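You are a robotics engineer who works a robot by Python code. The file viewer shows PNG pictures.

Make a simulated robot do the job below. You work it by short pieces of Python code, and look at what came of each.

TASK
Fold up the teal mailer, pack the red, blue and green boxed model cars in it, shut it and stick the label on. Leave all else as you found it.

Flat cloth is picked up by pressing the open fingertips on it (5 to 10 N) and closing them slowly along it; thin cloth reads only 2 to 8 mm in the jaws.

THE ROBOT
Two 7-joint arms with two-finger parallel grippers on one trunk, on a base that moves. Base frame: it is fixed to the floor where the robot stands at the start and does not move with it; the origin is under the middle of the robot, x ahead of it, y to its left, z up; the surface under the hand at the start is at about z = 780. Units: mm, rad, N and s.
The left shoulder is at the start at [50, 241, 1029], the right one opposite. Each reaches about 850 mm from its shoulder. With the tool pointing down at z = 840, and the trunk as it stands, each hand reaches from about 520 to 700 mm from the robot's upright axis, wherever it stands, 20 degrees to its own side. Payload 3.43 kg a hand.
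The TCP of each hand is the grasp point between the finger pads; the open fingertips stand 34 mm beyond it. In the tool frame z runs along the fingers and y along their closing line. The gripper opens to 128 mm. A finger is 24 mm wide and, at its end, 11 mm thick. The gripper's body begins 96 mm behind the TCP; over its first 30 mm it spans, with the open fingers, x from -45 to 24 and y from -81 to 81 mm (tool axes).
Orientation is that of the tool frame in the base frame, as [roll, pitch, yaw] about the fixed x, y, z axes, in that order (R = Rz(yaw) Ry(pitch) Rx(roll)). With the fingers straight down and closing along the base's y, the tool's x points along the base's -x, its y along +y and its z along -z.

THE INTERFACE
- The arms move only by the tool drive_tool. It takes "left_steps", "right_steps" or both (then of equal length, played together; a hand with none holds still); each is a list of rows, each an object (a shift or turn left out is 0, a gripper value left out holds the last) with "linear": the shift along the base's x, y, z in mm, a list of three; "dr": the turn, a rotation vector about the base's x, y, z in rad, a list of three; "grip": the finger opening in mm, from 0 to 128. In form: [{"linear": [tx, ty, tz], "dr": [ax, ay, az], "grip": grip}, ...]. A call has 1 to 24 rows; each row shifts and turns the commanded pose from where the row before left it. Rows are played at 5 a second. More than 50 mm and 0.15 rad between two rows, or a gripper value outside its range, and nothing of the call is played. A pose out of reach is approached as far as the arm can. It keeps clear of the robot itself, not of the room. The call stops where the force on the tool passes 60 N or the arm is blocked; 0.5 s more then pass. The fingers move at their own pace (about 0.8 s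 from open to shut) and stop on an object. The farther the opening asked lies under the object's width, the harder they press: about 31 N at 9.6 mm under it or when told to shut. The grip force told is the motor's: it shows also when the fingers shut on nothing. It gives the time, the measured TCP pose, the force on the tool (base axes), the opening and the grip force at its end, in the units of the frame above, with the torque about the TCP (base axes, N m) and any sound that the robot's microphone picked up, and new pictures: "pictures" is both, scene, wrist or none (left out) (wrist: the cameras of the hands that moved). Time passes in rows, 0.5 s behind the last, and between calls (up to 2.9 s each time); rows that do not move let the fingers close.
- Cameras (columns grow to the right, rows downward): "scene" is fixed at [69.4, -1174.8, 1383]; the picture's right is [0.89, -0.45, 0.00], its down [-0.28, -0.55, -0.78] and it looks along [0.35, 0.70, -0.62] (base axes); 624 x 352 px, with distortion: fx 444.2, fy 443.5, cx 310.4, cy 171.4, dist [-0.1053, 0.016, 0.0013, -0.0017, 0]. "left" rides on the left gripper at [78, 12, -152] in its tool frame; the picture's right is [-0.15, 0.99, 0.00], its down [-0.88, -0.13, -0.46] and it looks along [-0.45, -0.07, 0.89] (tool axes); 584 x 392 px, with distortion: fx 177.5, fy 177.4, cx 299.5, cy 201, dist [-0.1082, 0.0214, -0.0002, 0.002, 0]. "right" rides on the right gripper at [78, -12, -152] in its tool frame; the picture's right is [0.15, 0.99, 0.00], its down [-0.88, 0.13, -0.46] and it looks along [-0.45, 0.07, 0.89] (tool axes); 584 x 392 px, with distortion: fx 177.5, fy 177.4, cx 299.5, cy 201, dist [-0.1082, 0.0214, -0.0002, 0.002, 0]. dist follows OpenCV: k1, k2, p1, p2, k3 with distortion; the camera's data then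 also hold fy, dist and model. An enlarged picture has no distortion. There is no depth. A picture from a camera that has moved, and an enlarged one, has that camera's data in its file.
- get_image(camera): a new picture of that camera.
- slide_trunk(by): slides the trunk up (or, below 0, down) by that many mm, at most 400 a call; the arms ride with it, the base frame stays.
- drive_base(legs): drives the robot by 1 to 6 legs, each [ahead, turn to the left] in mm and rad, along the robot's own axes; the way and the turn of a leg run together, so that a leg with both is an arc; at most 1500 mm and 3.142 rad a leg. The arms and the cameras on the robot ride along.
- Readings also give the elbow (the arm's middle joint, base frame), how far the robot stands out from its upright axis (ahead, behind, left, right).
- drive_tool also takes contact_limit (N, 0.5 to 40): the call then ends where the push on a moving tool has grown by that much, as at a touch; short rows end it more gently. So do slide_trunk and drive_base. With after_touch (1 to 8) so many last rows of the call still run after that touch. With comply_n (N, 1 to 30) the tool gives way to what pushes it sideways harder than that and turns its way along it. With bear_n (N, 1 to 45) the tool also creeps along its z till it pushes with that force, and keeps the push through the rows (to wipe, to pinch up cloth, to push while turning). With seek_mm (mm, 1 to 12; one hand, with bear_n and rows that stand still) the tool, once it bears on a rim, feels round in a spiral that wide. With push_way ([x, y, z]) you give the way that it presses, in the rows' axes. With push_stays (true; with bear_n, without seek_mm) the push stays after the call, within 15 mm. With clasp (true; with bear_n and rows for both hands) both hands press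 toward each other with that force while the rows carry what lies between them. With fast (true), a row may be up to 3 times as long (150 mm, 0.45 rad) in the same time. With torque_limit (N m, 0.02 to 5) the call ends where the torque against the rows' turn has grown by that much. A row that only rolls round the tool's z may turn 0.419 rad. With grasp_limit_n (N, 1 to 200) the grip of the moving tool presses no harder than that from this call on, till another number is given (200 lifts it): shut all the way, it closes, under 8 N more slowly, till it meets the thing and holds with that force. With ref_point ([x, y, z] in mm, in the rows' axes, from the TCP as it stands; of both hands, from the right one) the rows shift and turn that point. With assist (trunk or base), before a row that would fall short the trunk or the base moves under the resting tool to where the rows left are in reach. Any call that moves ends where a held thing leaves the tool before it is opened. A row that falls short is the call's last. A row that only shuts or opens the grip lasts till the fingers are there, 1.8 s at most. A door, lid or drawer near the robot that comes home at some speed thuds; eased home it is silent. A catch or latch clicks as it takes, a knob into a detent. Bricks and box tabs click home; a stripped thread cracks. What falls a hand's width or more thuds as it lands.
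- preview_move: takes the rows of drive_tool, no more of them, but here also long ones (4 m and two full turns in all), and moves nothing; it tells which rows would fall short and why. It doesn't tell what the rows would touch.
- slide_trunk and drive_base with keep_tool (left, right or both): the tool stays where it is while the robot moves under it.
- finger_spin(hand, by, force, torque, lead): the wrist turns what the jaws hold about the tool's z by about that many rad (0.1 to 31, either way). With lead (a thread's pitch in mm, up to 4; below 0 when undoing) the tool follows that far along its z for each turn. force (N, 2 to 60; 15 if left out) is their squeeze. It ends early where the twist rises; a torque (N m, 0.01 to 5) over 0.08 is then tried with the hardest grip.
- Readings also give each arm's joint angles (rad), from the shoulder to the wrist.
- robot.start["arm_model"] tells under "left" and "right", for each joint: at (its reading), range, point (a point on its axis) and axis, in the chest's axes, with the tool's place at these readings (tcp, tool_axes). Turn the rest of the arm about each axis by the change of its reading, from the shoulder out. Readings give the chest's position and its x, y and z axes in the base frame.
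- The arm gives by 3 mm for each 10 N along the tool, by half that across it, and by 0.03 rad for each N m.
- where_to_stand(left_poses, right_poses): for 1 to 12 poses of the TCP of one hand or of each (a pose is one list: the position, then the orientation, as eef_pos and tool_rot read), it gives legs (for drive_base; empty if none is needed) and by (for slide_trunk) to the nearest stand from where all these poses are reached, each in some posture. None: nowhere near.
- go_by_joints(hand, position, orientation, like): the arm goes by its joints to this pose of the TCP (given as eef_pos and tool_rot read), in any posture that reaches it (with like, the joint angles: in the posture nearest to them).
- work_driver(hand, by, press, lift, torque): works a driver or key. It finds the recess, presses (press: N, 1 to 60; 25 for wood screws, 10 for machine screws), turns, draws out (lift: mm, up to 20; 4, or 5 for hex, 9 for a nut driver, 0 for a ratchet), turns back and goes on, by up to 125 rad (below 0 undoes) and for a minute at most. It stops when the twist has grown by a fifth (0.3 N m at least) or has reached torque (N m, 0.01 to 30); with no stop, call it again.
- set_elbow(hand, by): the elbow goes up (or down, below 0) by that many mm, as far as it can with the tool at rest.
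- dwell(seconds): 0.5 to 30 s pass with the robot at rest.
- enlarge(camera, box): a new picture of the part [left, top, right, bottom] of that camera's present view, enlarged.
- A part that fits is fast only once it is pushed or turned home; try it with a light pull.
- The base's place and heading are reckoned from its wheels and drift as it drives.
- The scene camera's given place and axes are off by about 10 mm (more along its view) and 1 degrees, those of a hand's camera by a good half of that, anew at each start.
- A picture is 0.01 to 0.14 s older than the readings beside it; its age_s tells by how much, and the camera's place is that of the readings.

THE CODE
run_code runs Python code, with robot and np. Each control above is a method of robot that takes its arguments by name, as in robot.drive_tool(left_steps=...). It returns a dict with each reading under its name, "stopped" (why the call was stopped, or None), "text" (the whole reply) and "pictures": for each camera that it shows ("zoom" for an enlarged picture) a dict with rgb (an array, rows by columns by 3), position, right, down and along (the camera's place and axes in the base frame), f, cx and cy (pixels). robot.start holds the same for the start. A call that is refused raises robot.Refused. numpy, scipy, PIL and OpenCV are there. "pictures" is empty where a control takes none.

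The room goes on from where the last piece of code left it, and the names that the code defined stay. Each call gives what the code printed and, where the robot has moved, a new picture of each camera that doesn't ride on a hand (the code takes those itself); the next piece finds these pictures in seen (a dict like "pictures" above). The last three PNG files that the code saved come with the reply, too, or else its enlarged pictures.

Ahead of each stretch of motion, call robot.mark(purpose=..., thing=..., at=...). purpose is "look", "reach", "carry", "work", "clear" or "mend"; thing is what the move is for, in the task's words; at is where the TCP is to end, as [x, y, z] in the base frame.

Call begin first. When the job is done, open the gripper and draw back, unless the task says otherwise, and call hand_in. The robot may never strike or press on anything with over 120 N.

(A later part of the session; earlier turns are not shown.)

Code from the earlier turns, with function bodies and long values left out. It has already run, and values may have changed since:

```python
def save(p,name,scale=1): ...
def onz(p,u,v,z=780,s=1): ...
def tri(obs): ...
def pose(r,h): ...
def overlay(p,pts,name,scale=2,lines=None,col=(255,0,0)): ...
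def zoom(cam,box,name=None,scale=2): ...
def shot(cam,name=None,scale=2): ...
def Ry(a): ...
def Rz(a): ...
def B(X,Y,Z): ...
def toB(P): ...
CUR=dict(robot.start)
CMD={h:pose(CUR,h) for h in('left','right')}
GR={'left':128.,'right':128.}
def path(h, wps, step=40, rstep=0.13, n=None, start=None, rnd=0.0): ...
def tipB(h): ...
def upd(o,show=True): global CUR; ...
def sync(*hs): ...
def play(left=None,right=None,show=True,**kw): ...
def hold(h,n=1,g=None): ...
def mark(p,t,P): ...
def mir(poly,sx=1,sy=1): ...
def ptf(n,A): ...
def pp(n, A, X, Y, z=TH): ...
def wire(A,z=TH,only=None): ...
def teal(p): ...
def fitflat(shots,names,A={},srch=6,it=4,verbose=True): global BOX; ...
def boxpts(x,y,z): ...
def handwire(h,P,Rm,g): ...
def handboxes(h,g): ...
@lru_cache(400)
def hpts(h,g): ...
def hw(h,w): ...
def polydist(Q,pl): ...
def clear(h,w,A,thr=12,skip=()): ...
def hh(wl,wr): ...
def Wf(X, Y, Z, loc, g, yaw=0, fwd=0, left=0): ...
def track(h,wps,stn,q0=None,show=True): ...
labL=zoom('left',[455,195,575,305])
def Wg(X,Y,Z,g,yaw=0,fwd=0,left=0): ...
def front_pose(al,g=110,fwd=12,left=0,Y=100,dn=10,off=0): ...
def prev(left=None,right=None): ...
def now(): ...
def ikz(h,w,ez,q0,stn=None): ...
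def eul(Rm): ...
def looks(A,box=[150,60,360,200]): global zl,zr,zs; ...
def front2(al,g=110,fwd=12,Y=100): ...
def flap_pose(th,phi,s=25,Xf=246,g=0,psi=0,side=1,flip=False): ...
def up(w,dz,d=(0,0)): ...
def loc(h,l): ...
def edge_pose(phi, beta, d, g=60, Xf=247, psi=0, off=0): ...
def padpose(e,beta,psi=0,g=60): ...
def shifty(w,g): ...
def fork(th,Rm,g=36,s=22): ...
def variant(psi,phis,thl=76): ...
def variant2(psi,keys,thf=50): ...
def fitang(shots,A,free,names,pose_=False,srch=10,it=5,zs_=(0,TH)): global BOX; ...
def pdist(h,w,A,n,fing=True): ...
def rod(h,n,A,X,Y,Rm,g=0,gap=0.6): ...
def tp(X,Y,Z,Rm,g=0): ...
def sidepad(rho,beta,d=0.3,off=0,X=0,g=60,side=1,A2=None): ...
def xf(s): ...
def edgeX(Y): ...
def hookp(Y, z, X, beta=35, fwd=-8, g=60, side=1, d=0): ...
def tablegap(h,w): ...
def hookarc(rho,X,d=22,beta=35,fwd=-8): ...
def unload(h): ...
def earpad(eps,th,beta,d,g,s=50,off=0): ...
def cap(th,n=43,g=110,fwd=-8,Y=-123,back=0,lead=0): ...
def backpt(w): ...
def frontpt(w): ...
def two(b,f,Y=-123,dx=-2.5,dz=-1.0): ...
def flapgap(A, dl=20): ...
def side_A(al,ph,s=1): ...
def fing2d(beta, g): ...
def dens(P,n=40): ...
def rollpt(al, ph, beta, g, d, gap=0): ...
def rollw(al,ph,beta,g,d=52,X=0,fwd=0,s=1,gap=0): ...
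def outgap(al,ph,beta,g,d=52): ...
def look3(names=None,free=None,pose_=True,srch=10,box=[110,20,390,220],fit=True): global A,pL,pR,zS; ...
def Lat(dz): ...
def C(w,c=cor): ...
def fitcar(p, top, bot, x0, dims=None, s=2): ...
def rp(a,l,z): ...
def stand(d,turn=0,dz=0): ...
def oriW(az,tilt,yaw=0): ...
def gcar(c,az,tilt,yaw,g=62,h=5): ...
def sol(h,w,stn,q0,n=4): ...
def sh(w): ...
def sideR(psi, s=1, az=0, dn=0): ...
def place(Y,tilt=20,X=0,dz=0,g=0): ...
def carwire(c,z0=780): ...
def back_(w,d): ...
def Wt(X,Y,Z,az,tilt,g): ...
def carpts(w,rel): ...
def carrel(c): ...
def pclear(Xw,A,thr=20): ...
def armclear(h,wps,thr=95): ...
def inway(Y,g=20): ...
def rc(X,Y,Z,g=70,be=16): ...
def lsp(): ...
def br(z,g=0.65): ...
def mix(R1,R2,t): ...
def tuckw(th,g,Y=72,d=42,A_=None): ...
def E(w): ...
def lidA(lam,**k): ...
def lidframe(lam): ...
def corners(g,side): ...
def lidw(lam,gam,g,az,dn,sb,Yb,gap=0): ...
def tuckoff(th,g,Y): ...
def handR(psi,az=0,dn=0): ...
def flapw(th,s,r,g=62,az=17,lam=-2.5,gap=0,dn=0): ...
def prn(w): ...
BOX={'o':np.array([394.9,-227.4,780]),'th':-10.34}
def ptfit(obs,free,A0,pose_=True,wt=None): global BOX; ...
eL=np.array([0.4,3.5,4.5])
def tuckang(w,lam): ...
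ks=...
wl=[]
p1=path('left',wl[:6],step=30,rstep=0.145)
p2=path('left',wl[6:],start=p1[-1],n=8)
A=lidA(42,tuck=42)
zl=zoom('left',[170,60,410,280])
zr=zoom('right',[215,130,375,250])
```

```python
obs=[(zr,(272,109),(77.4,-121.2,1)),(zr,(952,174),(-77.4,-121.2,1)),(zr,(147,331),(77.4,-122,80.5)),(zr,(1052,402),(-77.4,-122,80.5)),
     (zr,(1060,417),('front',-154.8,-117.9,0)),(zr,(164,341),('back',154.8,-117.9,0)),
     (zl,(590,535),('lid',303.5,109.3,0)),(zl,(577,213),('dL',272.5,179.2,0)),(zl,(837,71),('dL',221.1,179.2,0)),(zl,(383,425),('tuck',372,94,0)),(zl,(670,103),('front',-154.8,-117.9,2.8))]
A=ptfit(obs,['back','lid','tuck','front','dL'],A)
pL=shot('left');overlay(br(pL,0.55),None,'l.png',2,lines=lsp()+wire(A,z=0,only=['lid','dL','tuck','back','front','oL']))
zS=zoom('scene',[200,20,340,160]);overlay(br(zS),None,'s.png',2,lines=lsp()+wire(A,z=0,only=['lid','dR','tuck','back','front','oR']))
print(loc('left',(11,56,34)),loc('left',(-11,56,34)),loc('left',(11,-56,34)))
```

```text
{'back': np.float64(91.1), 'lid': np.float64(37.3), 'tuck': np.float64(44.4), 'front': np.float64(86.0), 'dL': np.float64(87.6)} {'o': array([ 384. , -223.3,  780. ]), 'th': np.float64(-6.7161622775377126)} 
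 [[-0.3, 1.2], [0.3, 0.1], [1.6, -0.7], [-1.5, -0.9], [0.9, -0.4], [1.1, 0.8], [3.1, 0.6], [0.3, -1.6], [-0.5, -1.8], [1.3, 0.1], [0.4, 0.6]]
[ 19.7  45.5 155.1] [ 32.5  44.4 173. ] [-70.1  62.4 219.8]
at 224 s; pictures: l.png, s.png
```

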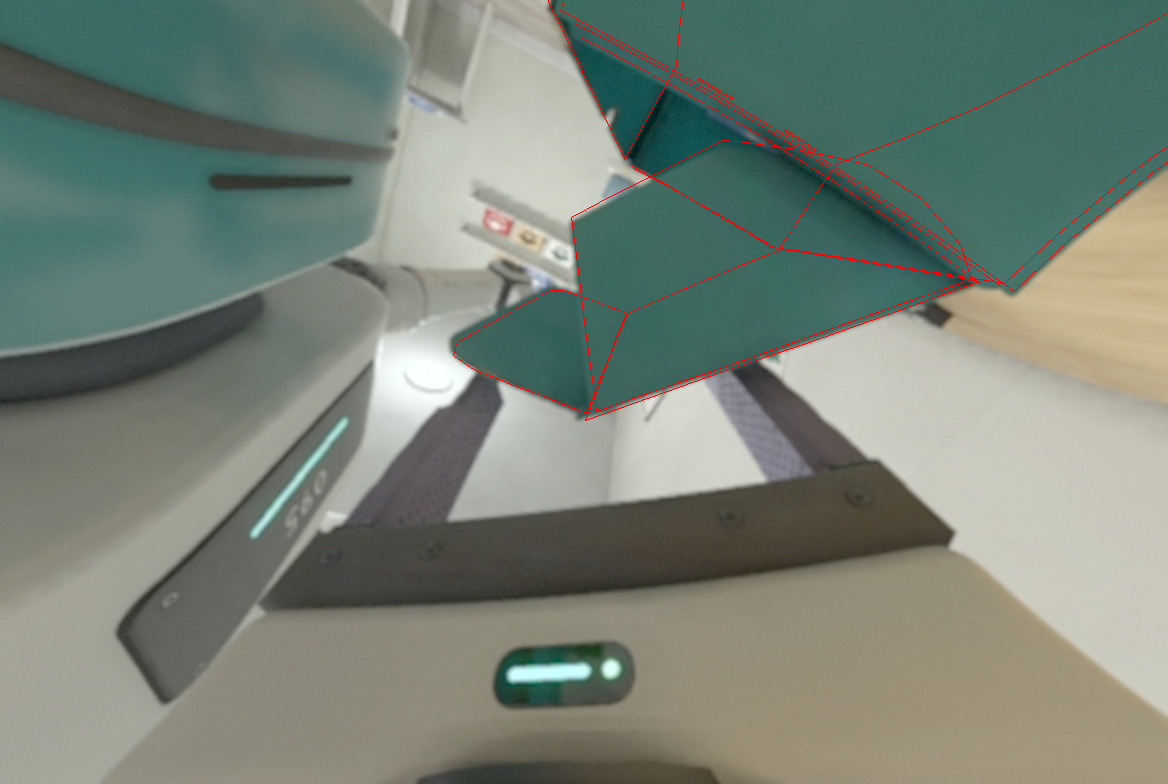

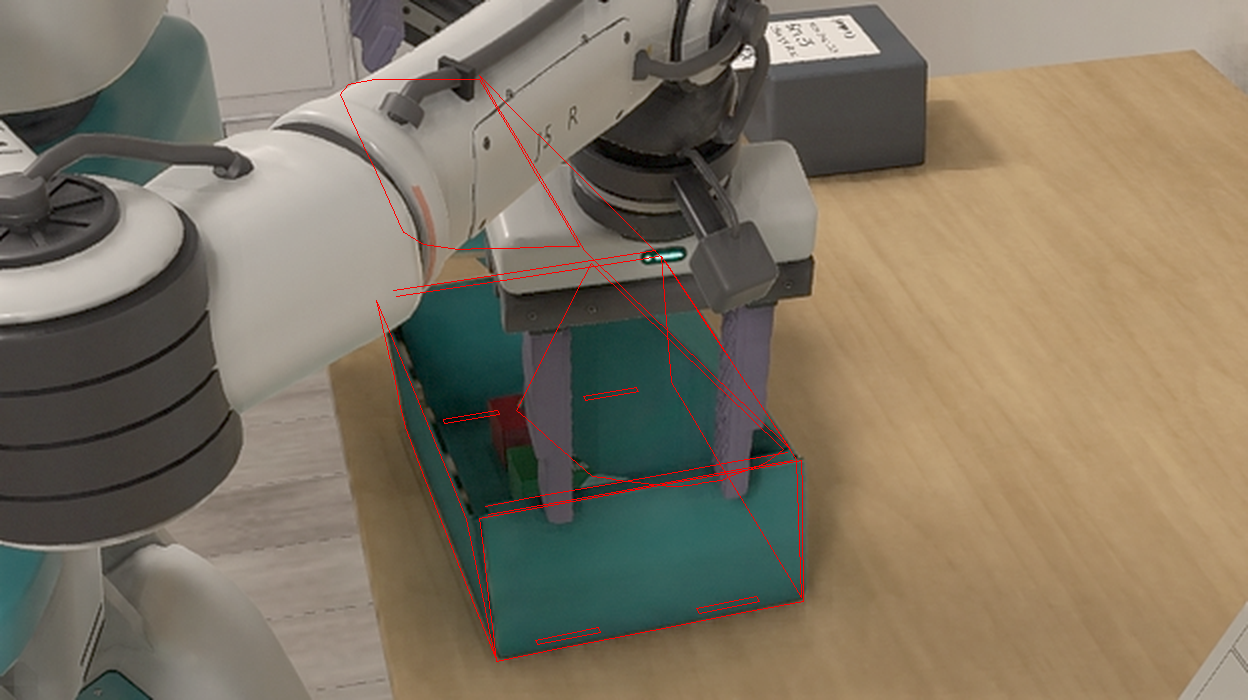

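```python
def grip2(lam,th,d,sb,az=8,dn=2,Yb=46,x0=(35,80)):
    def f(x):
        ta=tuckang(lidw(lam,x[0],x[1],az,dn,sb,Yb),lam);return [(ta[0]-th)/2,(ta[1]-d)]
    best=None
    for gam in np.arange(5,56,1.):
        lo,hi=40,125
        for _ in range(11):
            g=(lo+hi)/2;ta=tuckang(lidw(lam,gam,g,az,dn,sb,Yb),lam)
            if ta and ta[0]>th: lo=g
            else: hi=g
        if ta and abs(ta[0]-th)<1.5 and (best is None or abs(ta[1]-d)<best[0]): best=(abs(ta[1]-d),gam,g)
    return lidw(lam,best[1],best[2],az,dn,sb,Yb),best[1:]
eL=pose(CUR,'left')[0]-CMD['left'][0]
wl=[]
for lam,th,d,sb in[(38,44,46,102),(38.5,62,42,101),(39.5,80,41,101),(41,95,41,101),(44,106,40,102),(50,107,39,103)]:
    w,p_=grip2(lam,th,d,sb);A2=lidA(lam,tuck=th);wl.append(E(w))
    print(lam,th,np.round(p_,1),toB(w[0]+34*w[1][:,2]).round(),tuckang(w,lam),'tip',pp('tuck',A2,376,0,0).round(),clear('left',w,A2,thr=8))
print(tipB('left'))
p2=path('left',wl,n=9)
print([round(w[2],1) for w in p2])
if prev(left=p2):
    mark('work','teal mailer: fold the tuck flap in under the lid',p2[-1][0])
    o=play(left=p2)
A=lidA(50,tuck=107)
zl=zoom('left',[170,20,420,260]);overlay(br(zl,0.55),None,'l.png',2,lines=lsp()+wire(A,z=0,only=['lid','dL','tuck','back','front','oL']))
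zr=zoom('right',[215,130,375,250]);overlay(br(zr),None,'r.png',2,lines=lsp()+wire(A,z=0,only=['front','dR','oR','tuck']))
zS=zoom('scene',[200,20,340,160]);overlay(br(zS),None,'s.png',2,lines=lsp()+wire(A,z=0,only=['lid','dR','tuck','back','front','oR']))
```

```text
38 44 [22.  96.5] [-21.  52. 192.] (44.1, 46.3, 104) tip [-89.   0. 208.] {'lid': ('tip+', 0.0), 'tuck': ('tip-', 0.0), 'dL': ('fin+', 4.2)}
38.5 62 [28.  87.7] [-20.  51. 184.] (62.1, 40.9, 104) tip [-90.   0. 184.] {'lid': ('tip+', 0.0), 'tuck': ('tip-', 0.0), 'dL': ('fin+', 5.3)}
39.5 80 [35.  80.8] [-20.  51. 176.] (80.0, 40.8, 103) tip [-84.   0. 159.] {'lid': ('tip+', 0.0), 'tuck': ('tip-', 0.0), 'dL': ('fin+', 6.3)}
41 95 [41.  74.2] [-21.  51. 168.] (95.1, 41.6, 104) tip [-74.   0. 140.] {'lid': ('tip+', 0.0), 'tuck': ('tip-', 0.0), 'dL': ('fin+', 7.1)}
44 106 [44.  66.5] [-23.  51. 161.] (106.1, 39.9, 103) tip [-66.   0. 123.] {'lid': ('tip+', 0.0), 'tuck': ('fin-', 0.0), 'dL': ('fin-', 7.1)}
50 107 [44.  64.9] [-30.  51. 151.] (107.1, 38.7, 103) tip [-69.   0. 108.] {'lid': ('tip+', 0.0), 'tuck': ('fin-', 0.0), 'dL': ('fin-', 6.1)}
[-18.8  53.4 196.4]
[100.0, 93.1, 87.2, 83.4, 79.5, 75.5, 70.4, 66.1, 64.9]
9 rows: every row is in reach
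t 226.0 stopped: None
  left tipB [-28.6  51.2 149.6] F [2.6, 0.3, 2.1] M [-0.1, -0.09, 0.22] open 70.6 5.9 err [2.3 2.6 3. ] 0.014
  right tipB [  -0.9 -124.8   80.7] F [-0.5, -0.9, 24.7] M [0.39, 0.75, 0.16] open 70.4 0.3 err [ 0.7 -0.3  0. ] 0.018
  > left joints allow a turn about the tool's z of: [4.887, -3.316]
  > stops so far: 1, the hardest at 74 N
at 226 s; pictures: scene, l.png, r.png, s.png
```

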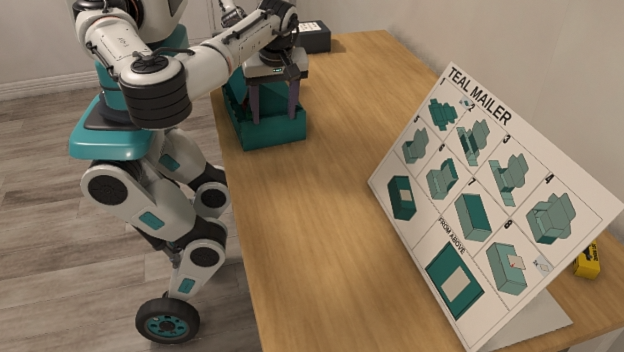

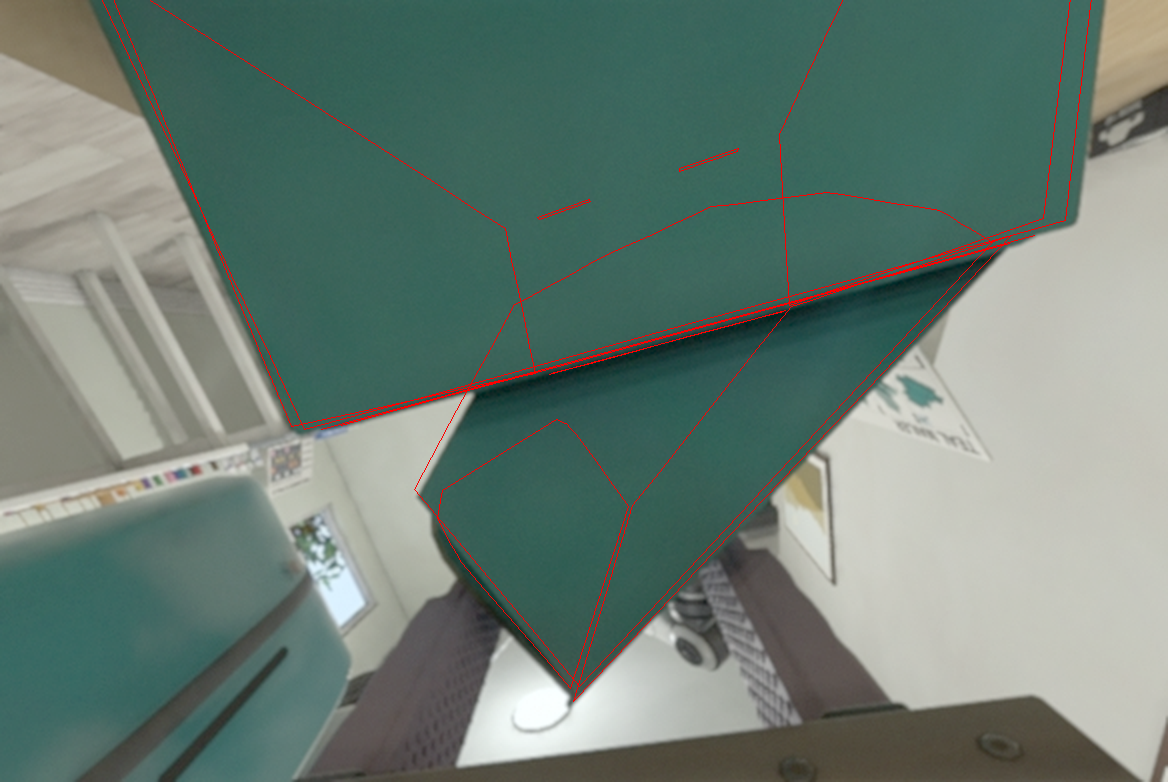

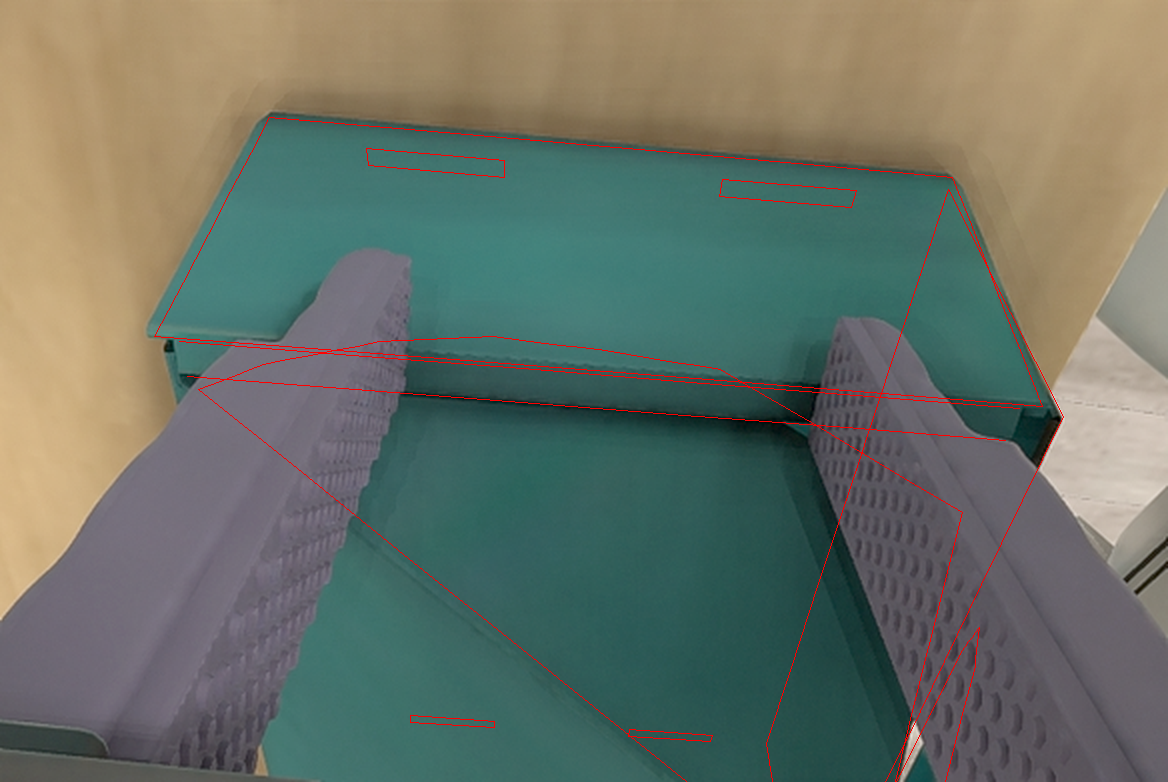

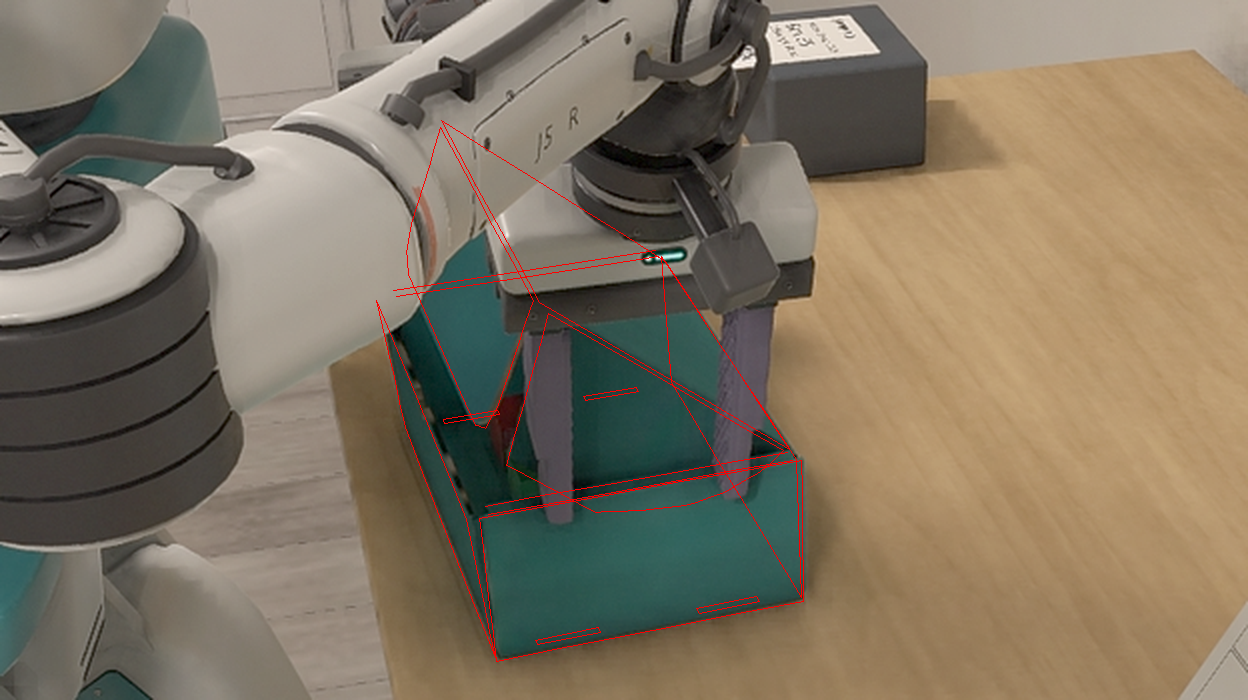

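```python
def swing(w,dl,dn=0):
    H,_,_=lidframe(0);Hw=B(*H);Rm=Rz(BOX['th'])@Ry(-dl)@Rz(-BOX['th'])
    return Hw+Rm@(w[0]-Hw),Rm@w[1],w[2]
act=(*pose(CUR,'left'),70.6)
for dl in(0,8,13,16,18):
    A2=lidA(50+dl,tuck=106);w=swing(act,dl);print(dl,pp('tuck',A2,376,0,0).round(),clear('left',w,A2,thr=14),toB(hw('left',w)[0])[:,2].min().round())
pl=[swing(CMD['left']+(GR['left'],),d) for d in(4,8,12,16)]
if prev(left=pl):
    mark('work','teal mailer: steer the tuck flap behind the front wall',pl[-1][0])
    o=play(left=pl,contact_limit=9)
A=lidA(66,tuck=106)
zl=zoom('left',[170,20,420,260]);overlay(br(zl,0.55),None,'l.png',2,lines=lsp()+wire(A,z=0,only=['lid','dL','tuck','back','front','oL']))
zS=zoom('scene',[215,60,315,160]);save(br(zS),'s.png',2)
zr=zoom('right',[215,130,405,260]);save(br(zr),'r.png',2)
```

```text
0 [-70.   0. 109.] {'lid': ('tip+', 1.6), 'tuck': ('tip-', 0.0), 'dL': ('fin-', 6.5)} 53.0
8 [-72.   0.  88.] {'lid': ('tip+', 1.6), 'tuck': ('tip-', 0.0), 'dL': ('fin-', 6.5)} 43.0
13 [-73.   0.  75.] {'lid': ('tip+', 1.6), 'tuck': ('tip-', 0.0), 'dL': ('fin-', 6.5)} 36.0
16 [-72.   0.  68.] {'front': ('fin-', 11.0), 'lid': ('tip+', 1.6), 'tuck': ('tip-', 0.0), 'oL': ('fin-', 11.2), 'sL': ('fin-', 11.7), 'iL': ('fin-', 13.0), 'dL': ('fin-', 6.5)} 33.0
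18 [-72.   0.  63.] {'front': ('fin-', 5.6), 'lid': ('tip+', 1.6), 'tuck': ('tip-', 0.0), 'feL': ('fin-', 9.3), 'oL': ('fin-', 6.4), 'sL': ('fin-', 7.2), 'iL': ('fin-', 8.4), 'dL': ('fin-', 6.5)} 31.0
4 rows: every row is in reach
t 227.8 stopped: None
  left tipB [-43.5  50.4 118.3] F [-2.1, 2.7, 2.6] M [-0.18, -0.05, 0.31] open 66.7 4.3 err [1.5 1.9 2.9] 0.017
  right tipB [  -1.  -125.1   80.3] F [-0.1, -2.6, 24.7] M [0.35, 0.7, 0.15] open 70.4 0.0 err [ 0.5 -0.6 -0.4] 0.016
  > left joints allow a turn about the tool's z of: [4.538, -3.84]
  > stops so far: 1, the hardest at 74 N
at 228 s; pictures: scene, l.png, s.png, r.png
```

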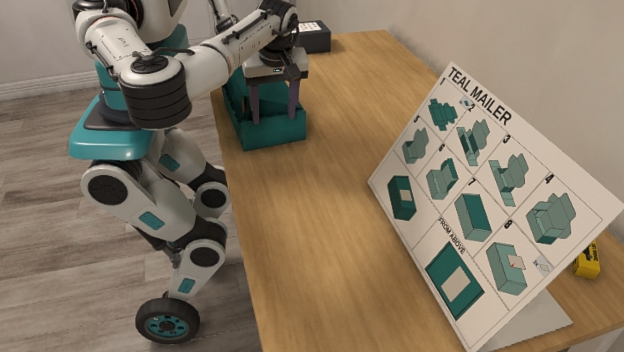

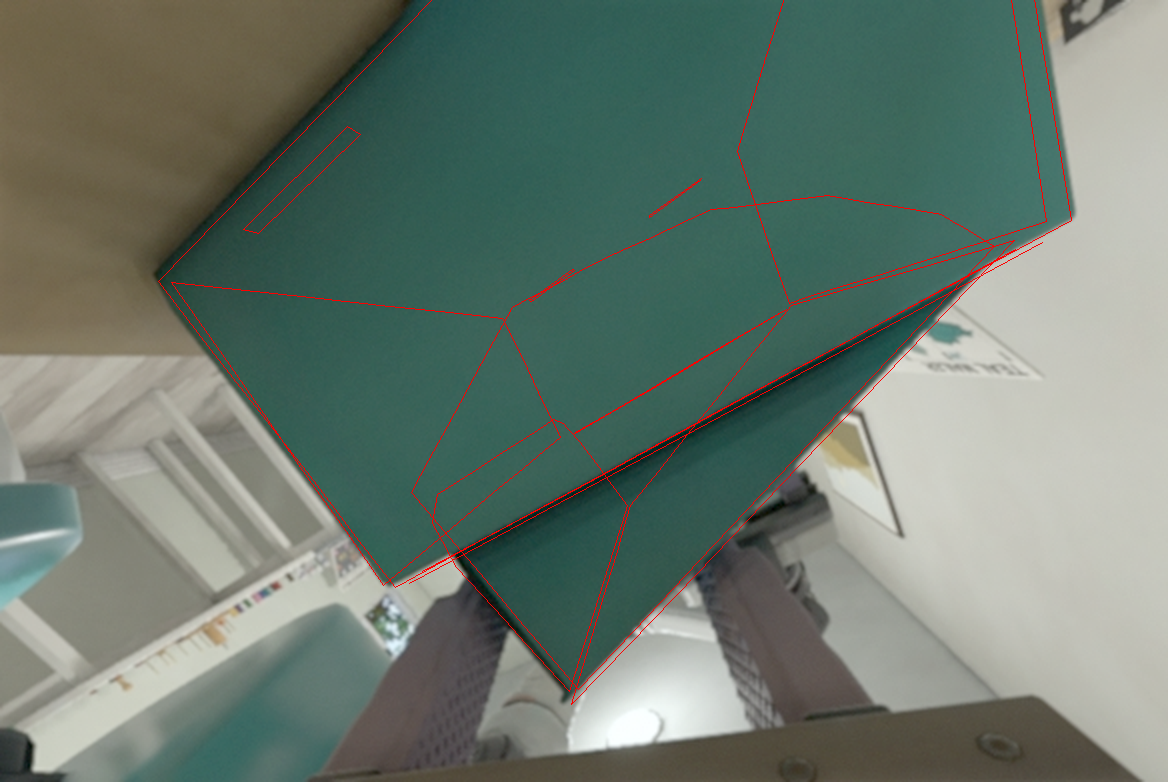

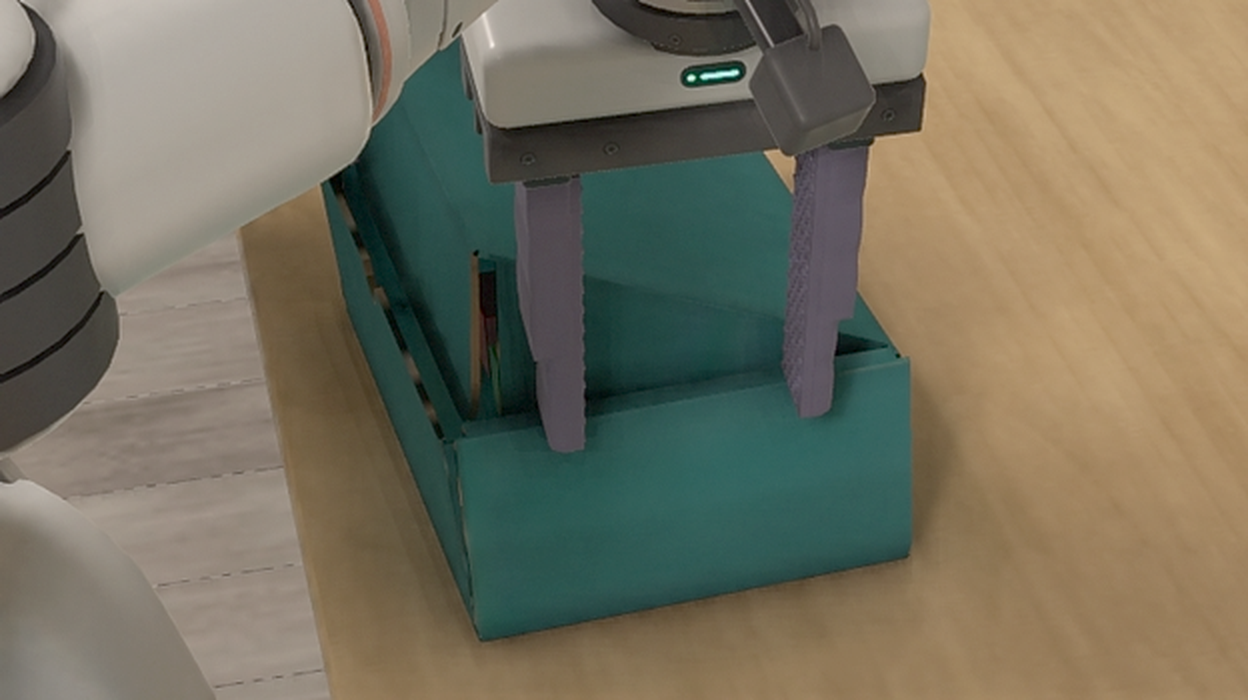

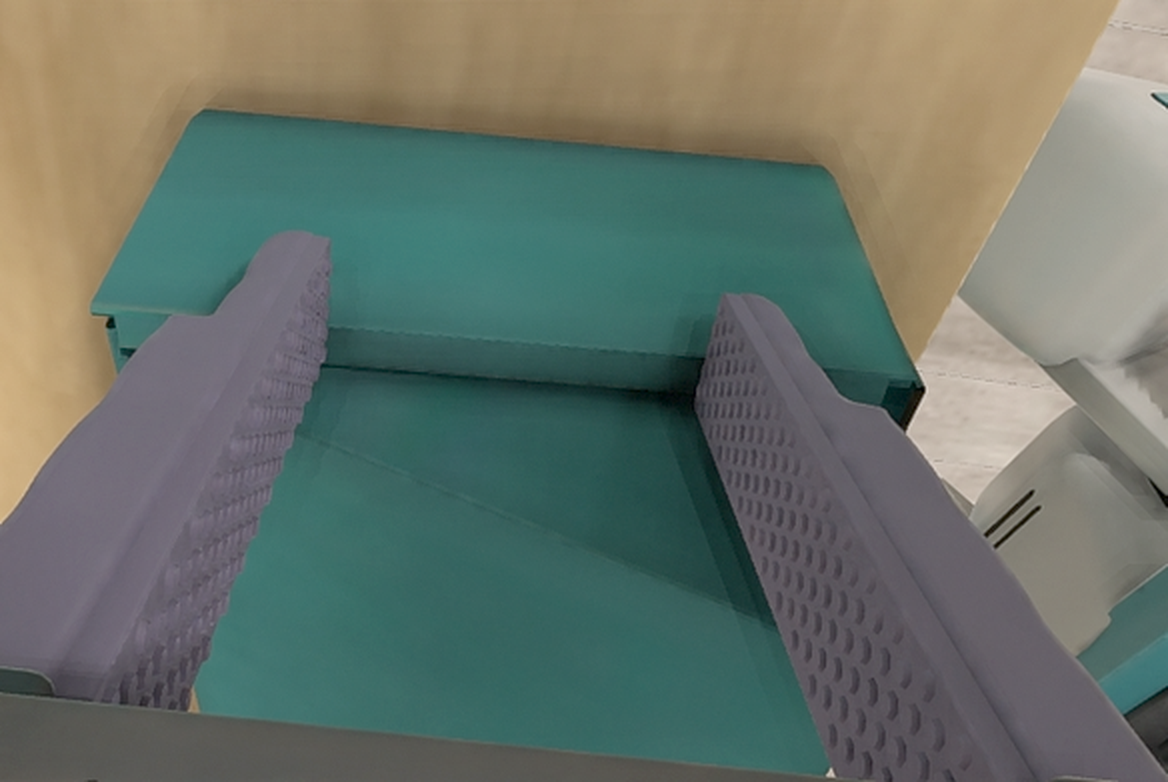

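```python
eL=np.array([1.0,1.8,3.0])
ks=[(66.5,35,78,8,3,103,46),(68,23,88,8,6,105,45),(73,11,82,8,9,109,44),(79,2,68,8,12,113,42),(85,-4,54,8,14,117,40),(88.5,-7,46,8,14,119,40),(91.3,-9,42,8,14,120,40)]
wl=[]
for k in ks:
    w=lidw(*k);A2=lidA(k[0],tuck=99-(k[0]-66)*0.5);wl.append(E(w))
    print(k,toB(w[0]+34*w[1][:,2]).round(),clear('left',w,A2,thr=10),toB(hw('left',w)[0])[:,2].min().round(),hh(w,(*pose(CUR,'right'),70))[0])
pl=path('left',wl[:5],n=7)
if prev(left=pl+wl[5:]):
    mark('work','teal mailer: press the lid shut',wl[-1][0])
    o=play(left=pl)
    o=play(left=wl[5:],contact_limit=12)
A=lidA(90,tuck=88)
zS=zoom('scene',[215,60,315,160]);save(br(zS),'s.png',2)
zr=zoom('right',[215,130,405,260]);save(br(zr),'r.png',2)
pL=shot('left');save(br(pL),'l.png',2)
```

```text
(66.5, 35, 78, 8, 3, 103, 46) [-54.  52. 123.] {'lid': ('tip+', 0.0), 'dL': ('fin+', 7.8)} 36.0 164
(68, 23, 88, 8, 6, 105, 45) [-62.  51. 130.] {'lid': ('tip+', 0.0), 'dL': ('fin+', 9.0)} 46.0 162
(73, 11, 82, 8, 9, 109, 44) [-67.  49. 129.] {'lid': ('tip+', 0.0)} 49.0 159
(79, 2, 68, 8, 12, 113, 42) [-67.  46. 120.] {'lid': ('tip+', 0.0)} 48.0 155
(85, -4, 54, 8, 14, 117, 40) [-67.  43. 108.] {'lid': ('tip+', 0.0)} 43.0 151
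(88.5, -7, 46, 8, 14, 119, 40) [-67.  42. 101.] {'lid': ('tip+', 0.0)} 36.0 149
(91.3, -9, 42, 8, 14, 120, 40) [-66.  42.  95.] {'front': ('tip-', 8.8), 'lid': ('tip+', 0.0), 'sL': ('fin+', 9.4)} 30.0 148
9 rows: every row is in reach
t 230.8 stopped: None
  left tipB [-67.9  44.1 108. ] F [-0.2, -0.2, 0.1] M [-0.04, 0.02, 0.03] open 55.2 0.1 err [0.7 3.3 2.5] 0.009
  right tipB [  -1.  -124.7   80.1] F [-0.6, -1.4, 25.0] M [0.47, 0.78, 0.16] open 70.4 0.4 err [ 0.6 -0.3 -0.7] 0.018
  > left joints allow a turn about the tool's z of: [4.014, -1.047]
  > stops so far: 1, the hardest at 74 N
t 231.7 stopped: None
  left tipB [-66.6  43.5  95.3] F [0.9, 0.1, 2.5] M [-0.13, -0.08, 0.01] open 41.9 0.2 err [0.8 3.3 3.3] 0.014
  right tipB [  -1.  -124.7   80.1] F [-0.5, -0.5, 25.3] M [0.45, 0.75, 0.16] open 70.4 0.1 err [ 0.6 -0.3 -0.7] 0.018
  > left joints allow a turn about the tool's z of: [4.014, -1.047]
  > stops so far: 1, the hardest at 74 N
at 232 s; pictures: scene, s.png, r.png, l.png
```

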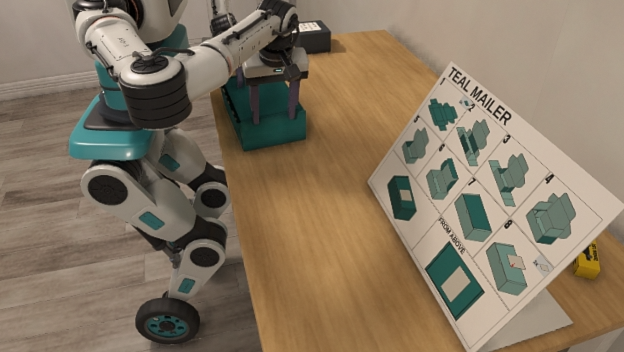

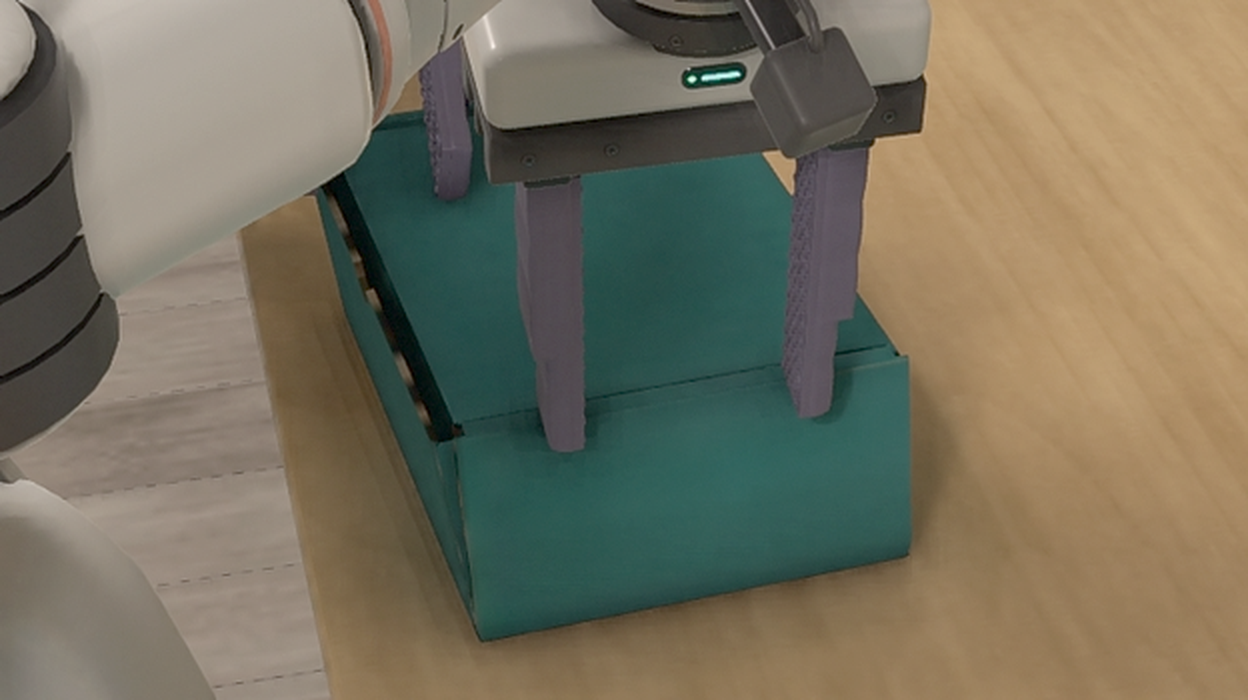

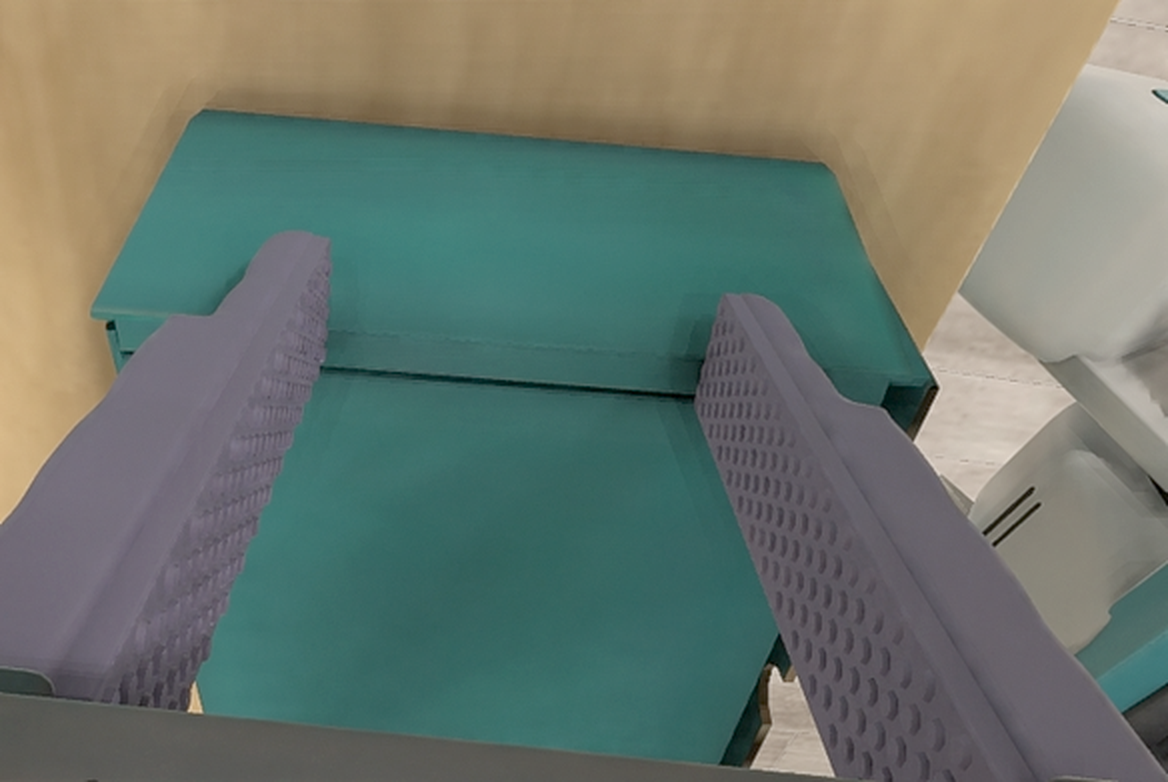

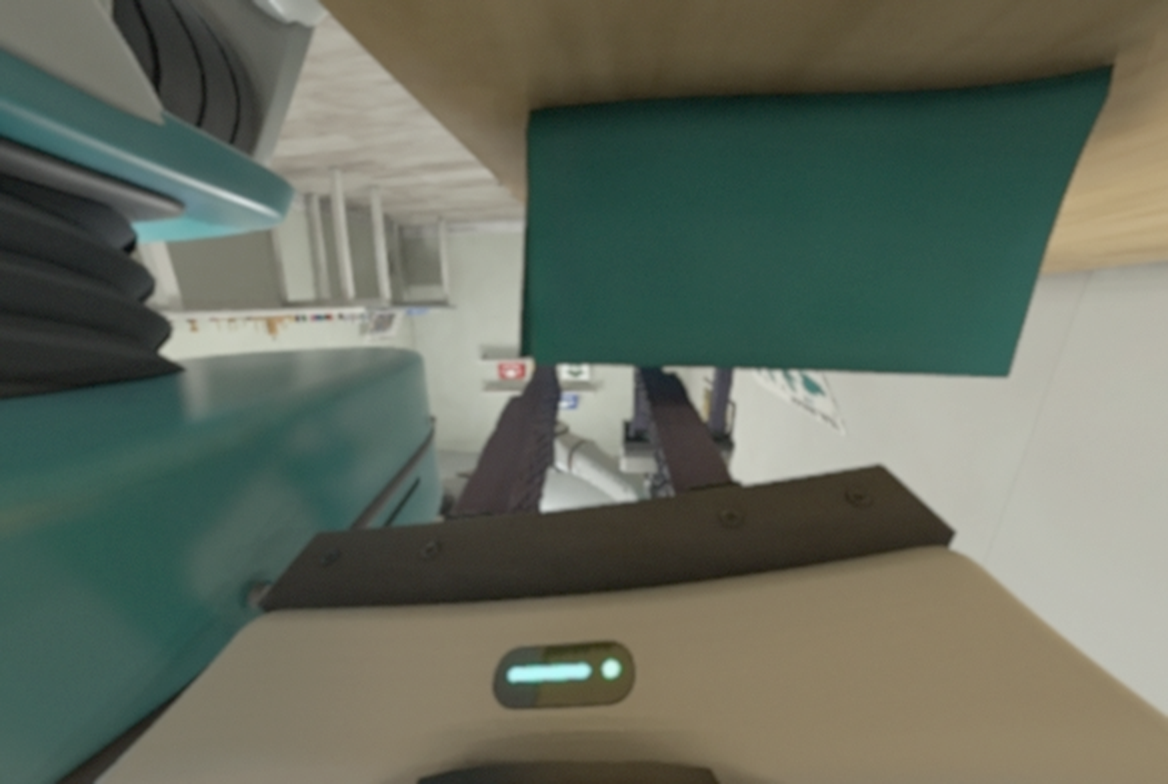

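```python
w=up(CMD['left']+(42,),-7)
mark('work','teal mailer: press the lid home',w[0])
o=play(left=path('left',[w],n=3),contact_limit=8)
zS=zoom('scene',[215,60,315,160]);save(br(zS),'s.png',2)
zr=zoom('right',[215,130,405,260]);save(br(zr),'r.png',2)
zl=zoom('scene',[285,10,345,60]);save(br(zl),'lab.png',2)
```

```text
t 232.6 stopped: None
  left tipB [-67.   43.4  93.3] F [0.7, 0.0, 8.5] M [-0.32, -0.18, -0.01] open 42.2 0.0 err [0.6 3.2 8. ] 0.022
  right tipB [  -1.  -124.8   80. ] F [-0.4, -1.7, 25.5] M [0.46, 0.79, 0.16] open 70.4 0.0 err [ 0.5 -0.3 -0.7] 0.017
  > left joints allow a turn about the tool's z of: [4.014, -1.047]
  > stops so far: 1, the hardest at 74 N
at 233 s; pictures: scene, s.png, r.png, lab.png
```

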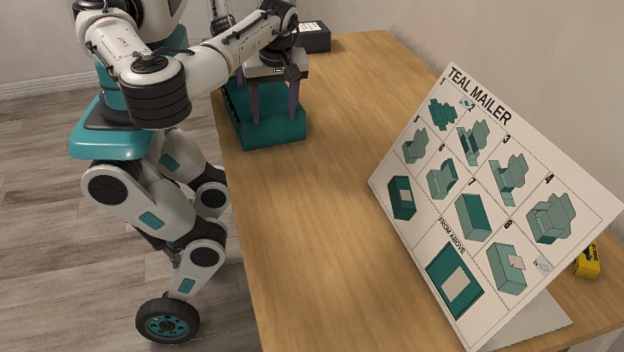

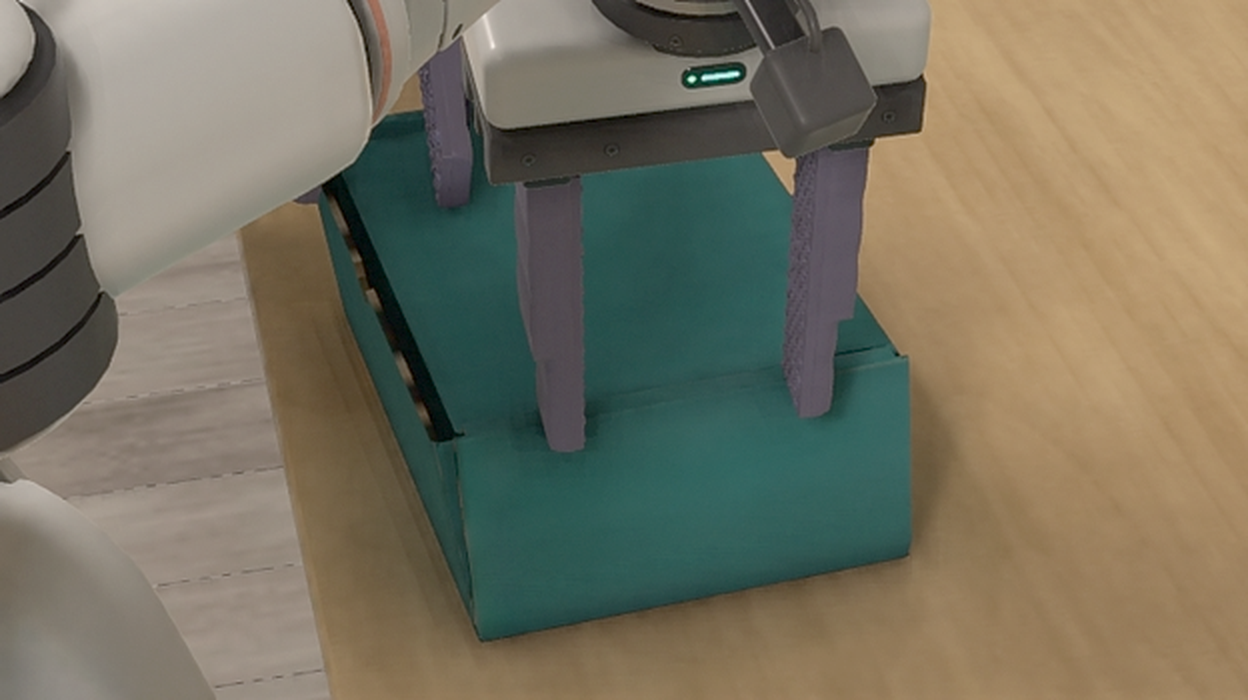

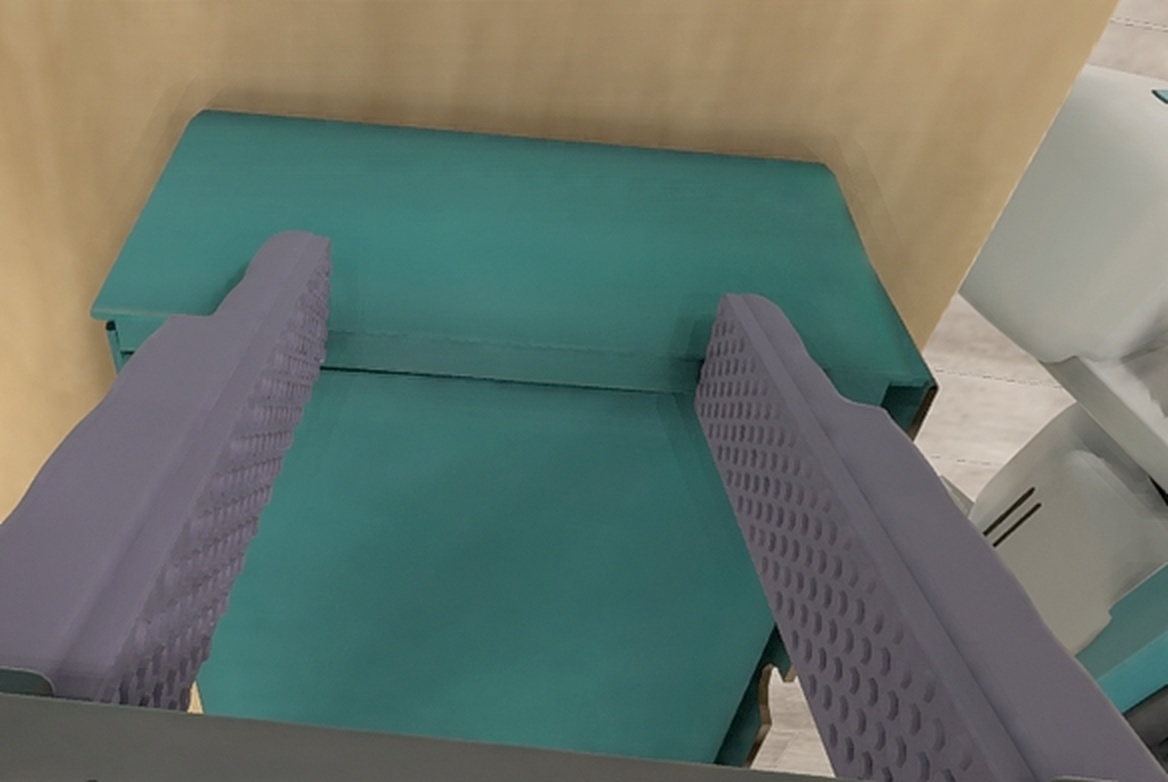

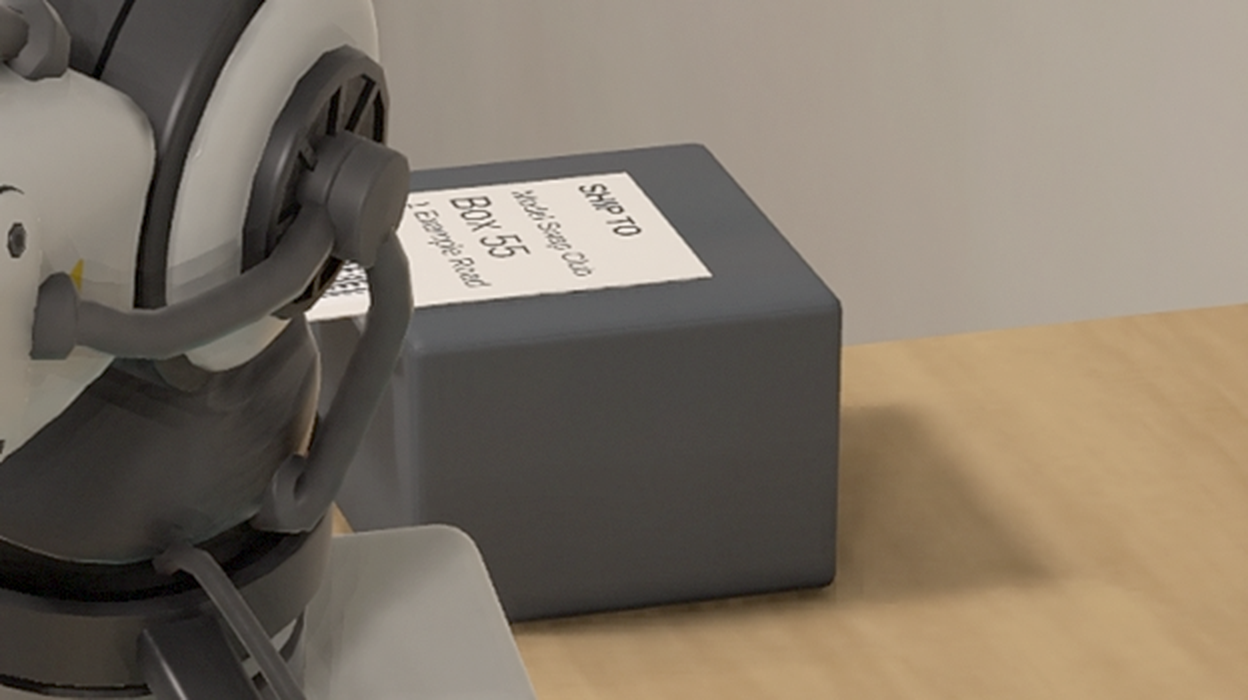

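```python
zlab=zl
a,ra=tri([(labL,352,271,1),(zlab,626,173,2)]);b,rb=tri([(labL,198,297,1),(zlab,711,276,2)]);print(a,ra,b,rb)
zl_=(a[2]+b[2])/2
c=onz(labL,425,107,zl_);d=onz(labL,231,151,zl_);print(c,d,np.linalg.norm(a-b),np.linalg.norm(c-d),np.linalg.norm(a-c),np.linalg.norm(b-d))
print(onz(zlab,305,321,zl_,2))
print('bar',onz(labL,190,195,zl_-2),onz(labL,432,141,zl_-2),'printer corners',onz(labL,446,148,zl_-1),onz(labL,380,288,zl_-1),onz(zlab,415,350,zl_-1,2),onz(zlab,842,300,zl_-1,2),onz(zlab,705,143,zl_-1,2))
overlay(labL,np.array([a,b,c,d]),'lab.png',2)
print(labL['position'],CUR['left_joint angles'],CUR['left_elbow'])
```

```text
[744.5 197.9 855.6] [0.9, 0.9] [733.3 128.6 852.8] [0.2, 0.2]
[635.2 220.8 854.2] [619.6 144.3 854.2] 70.3351424157633 78.05147915664342 111.58797939308957 114.82052491006614
[629.9 141.6 854.2]
bar [644.7 128.2 852.2] [664.6 229.  852.2] printer corners [671.4 234.1 853.2] [776.8 217.  853.2] [646.9 115.  853.2] [753.8  98.5 853.2] [774.3 212.6 853.2]
[ 308.1  -48.2 1053.7] [0.787, 1.108, -1.658, 2.438, 0.428, 0.002, 0.457] [452.0, 367.8, 1003.7]
at 233 s; pictures: lab.png
```

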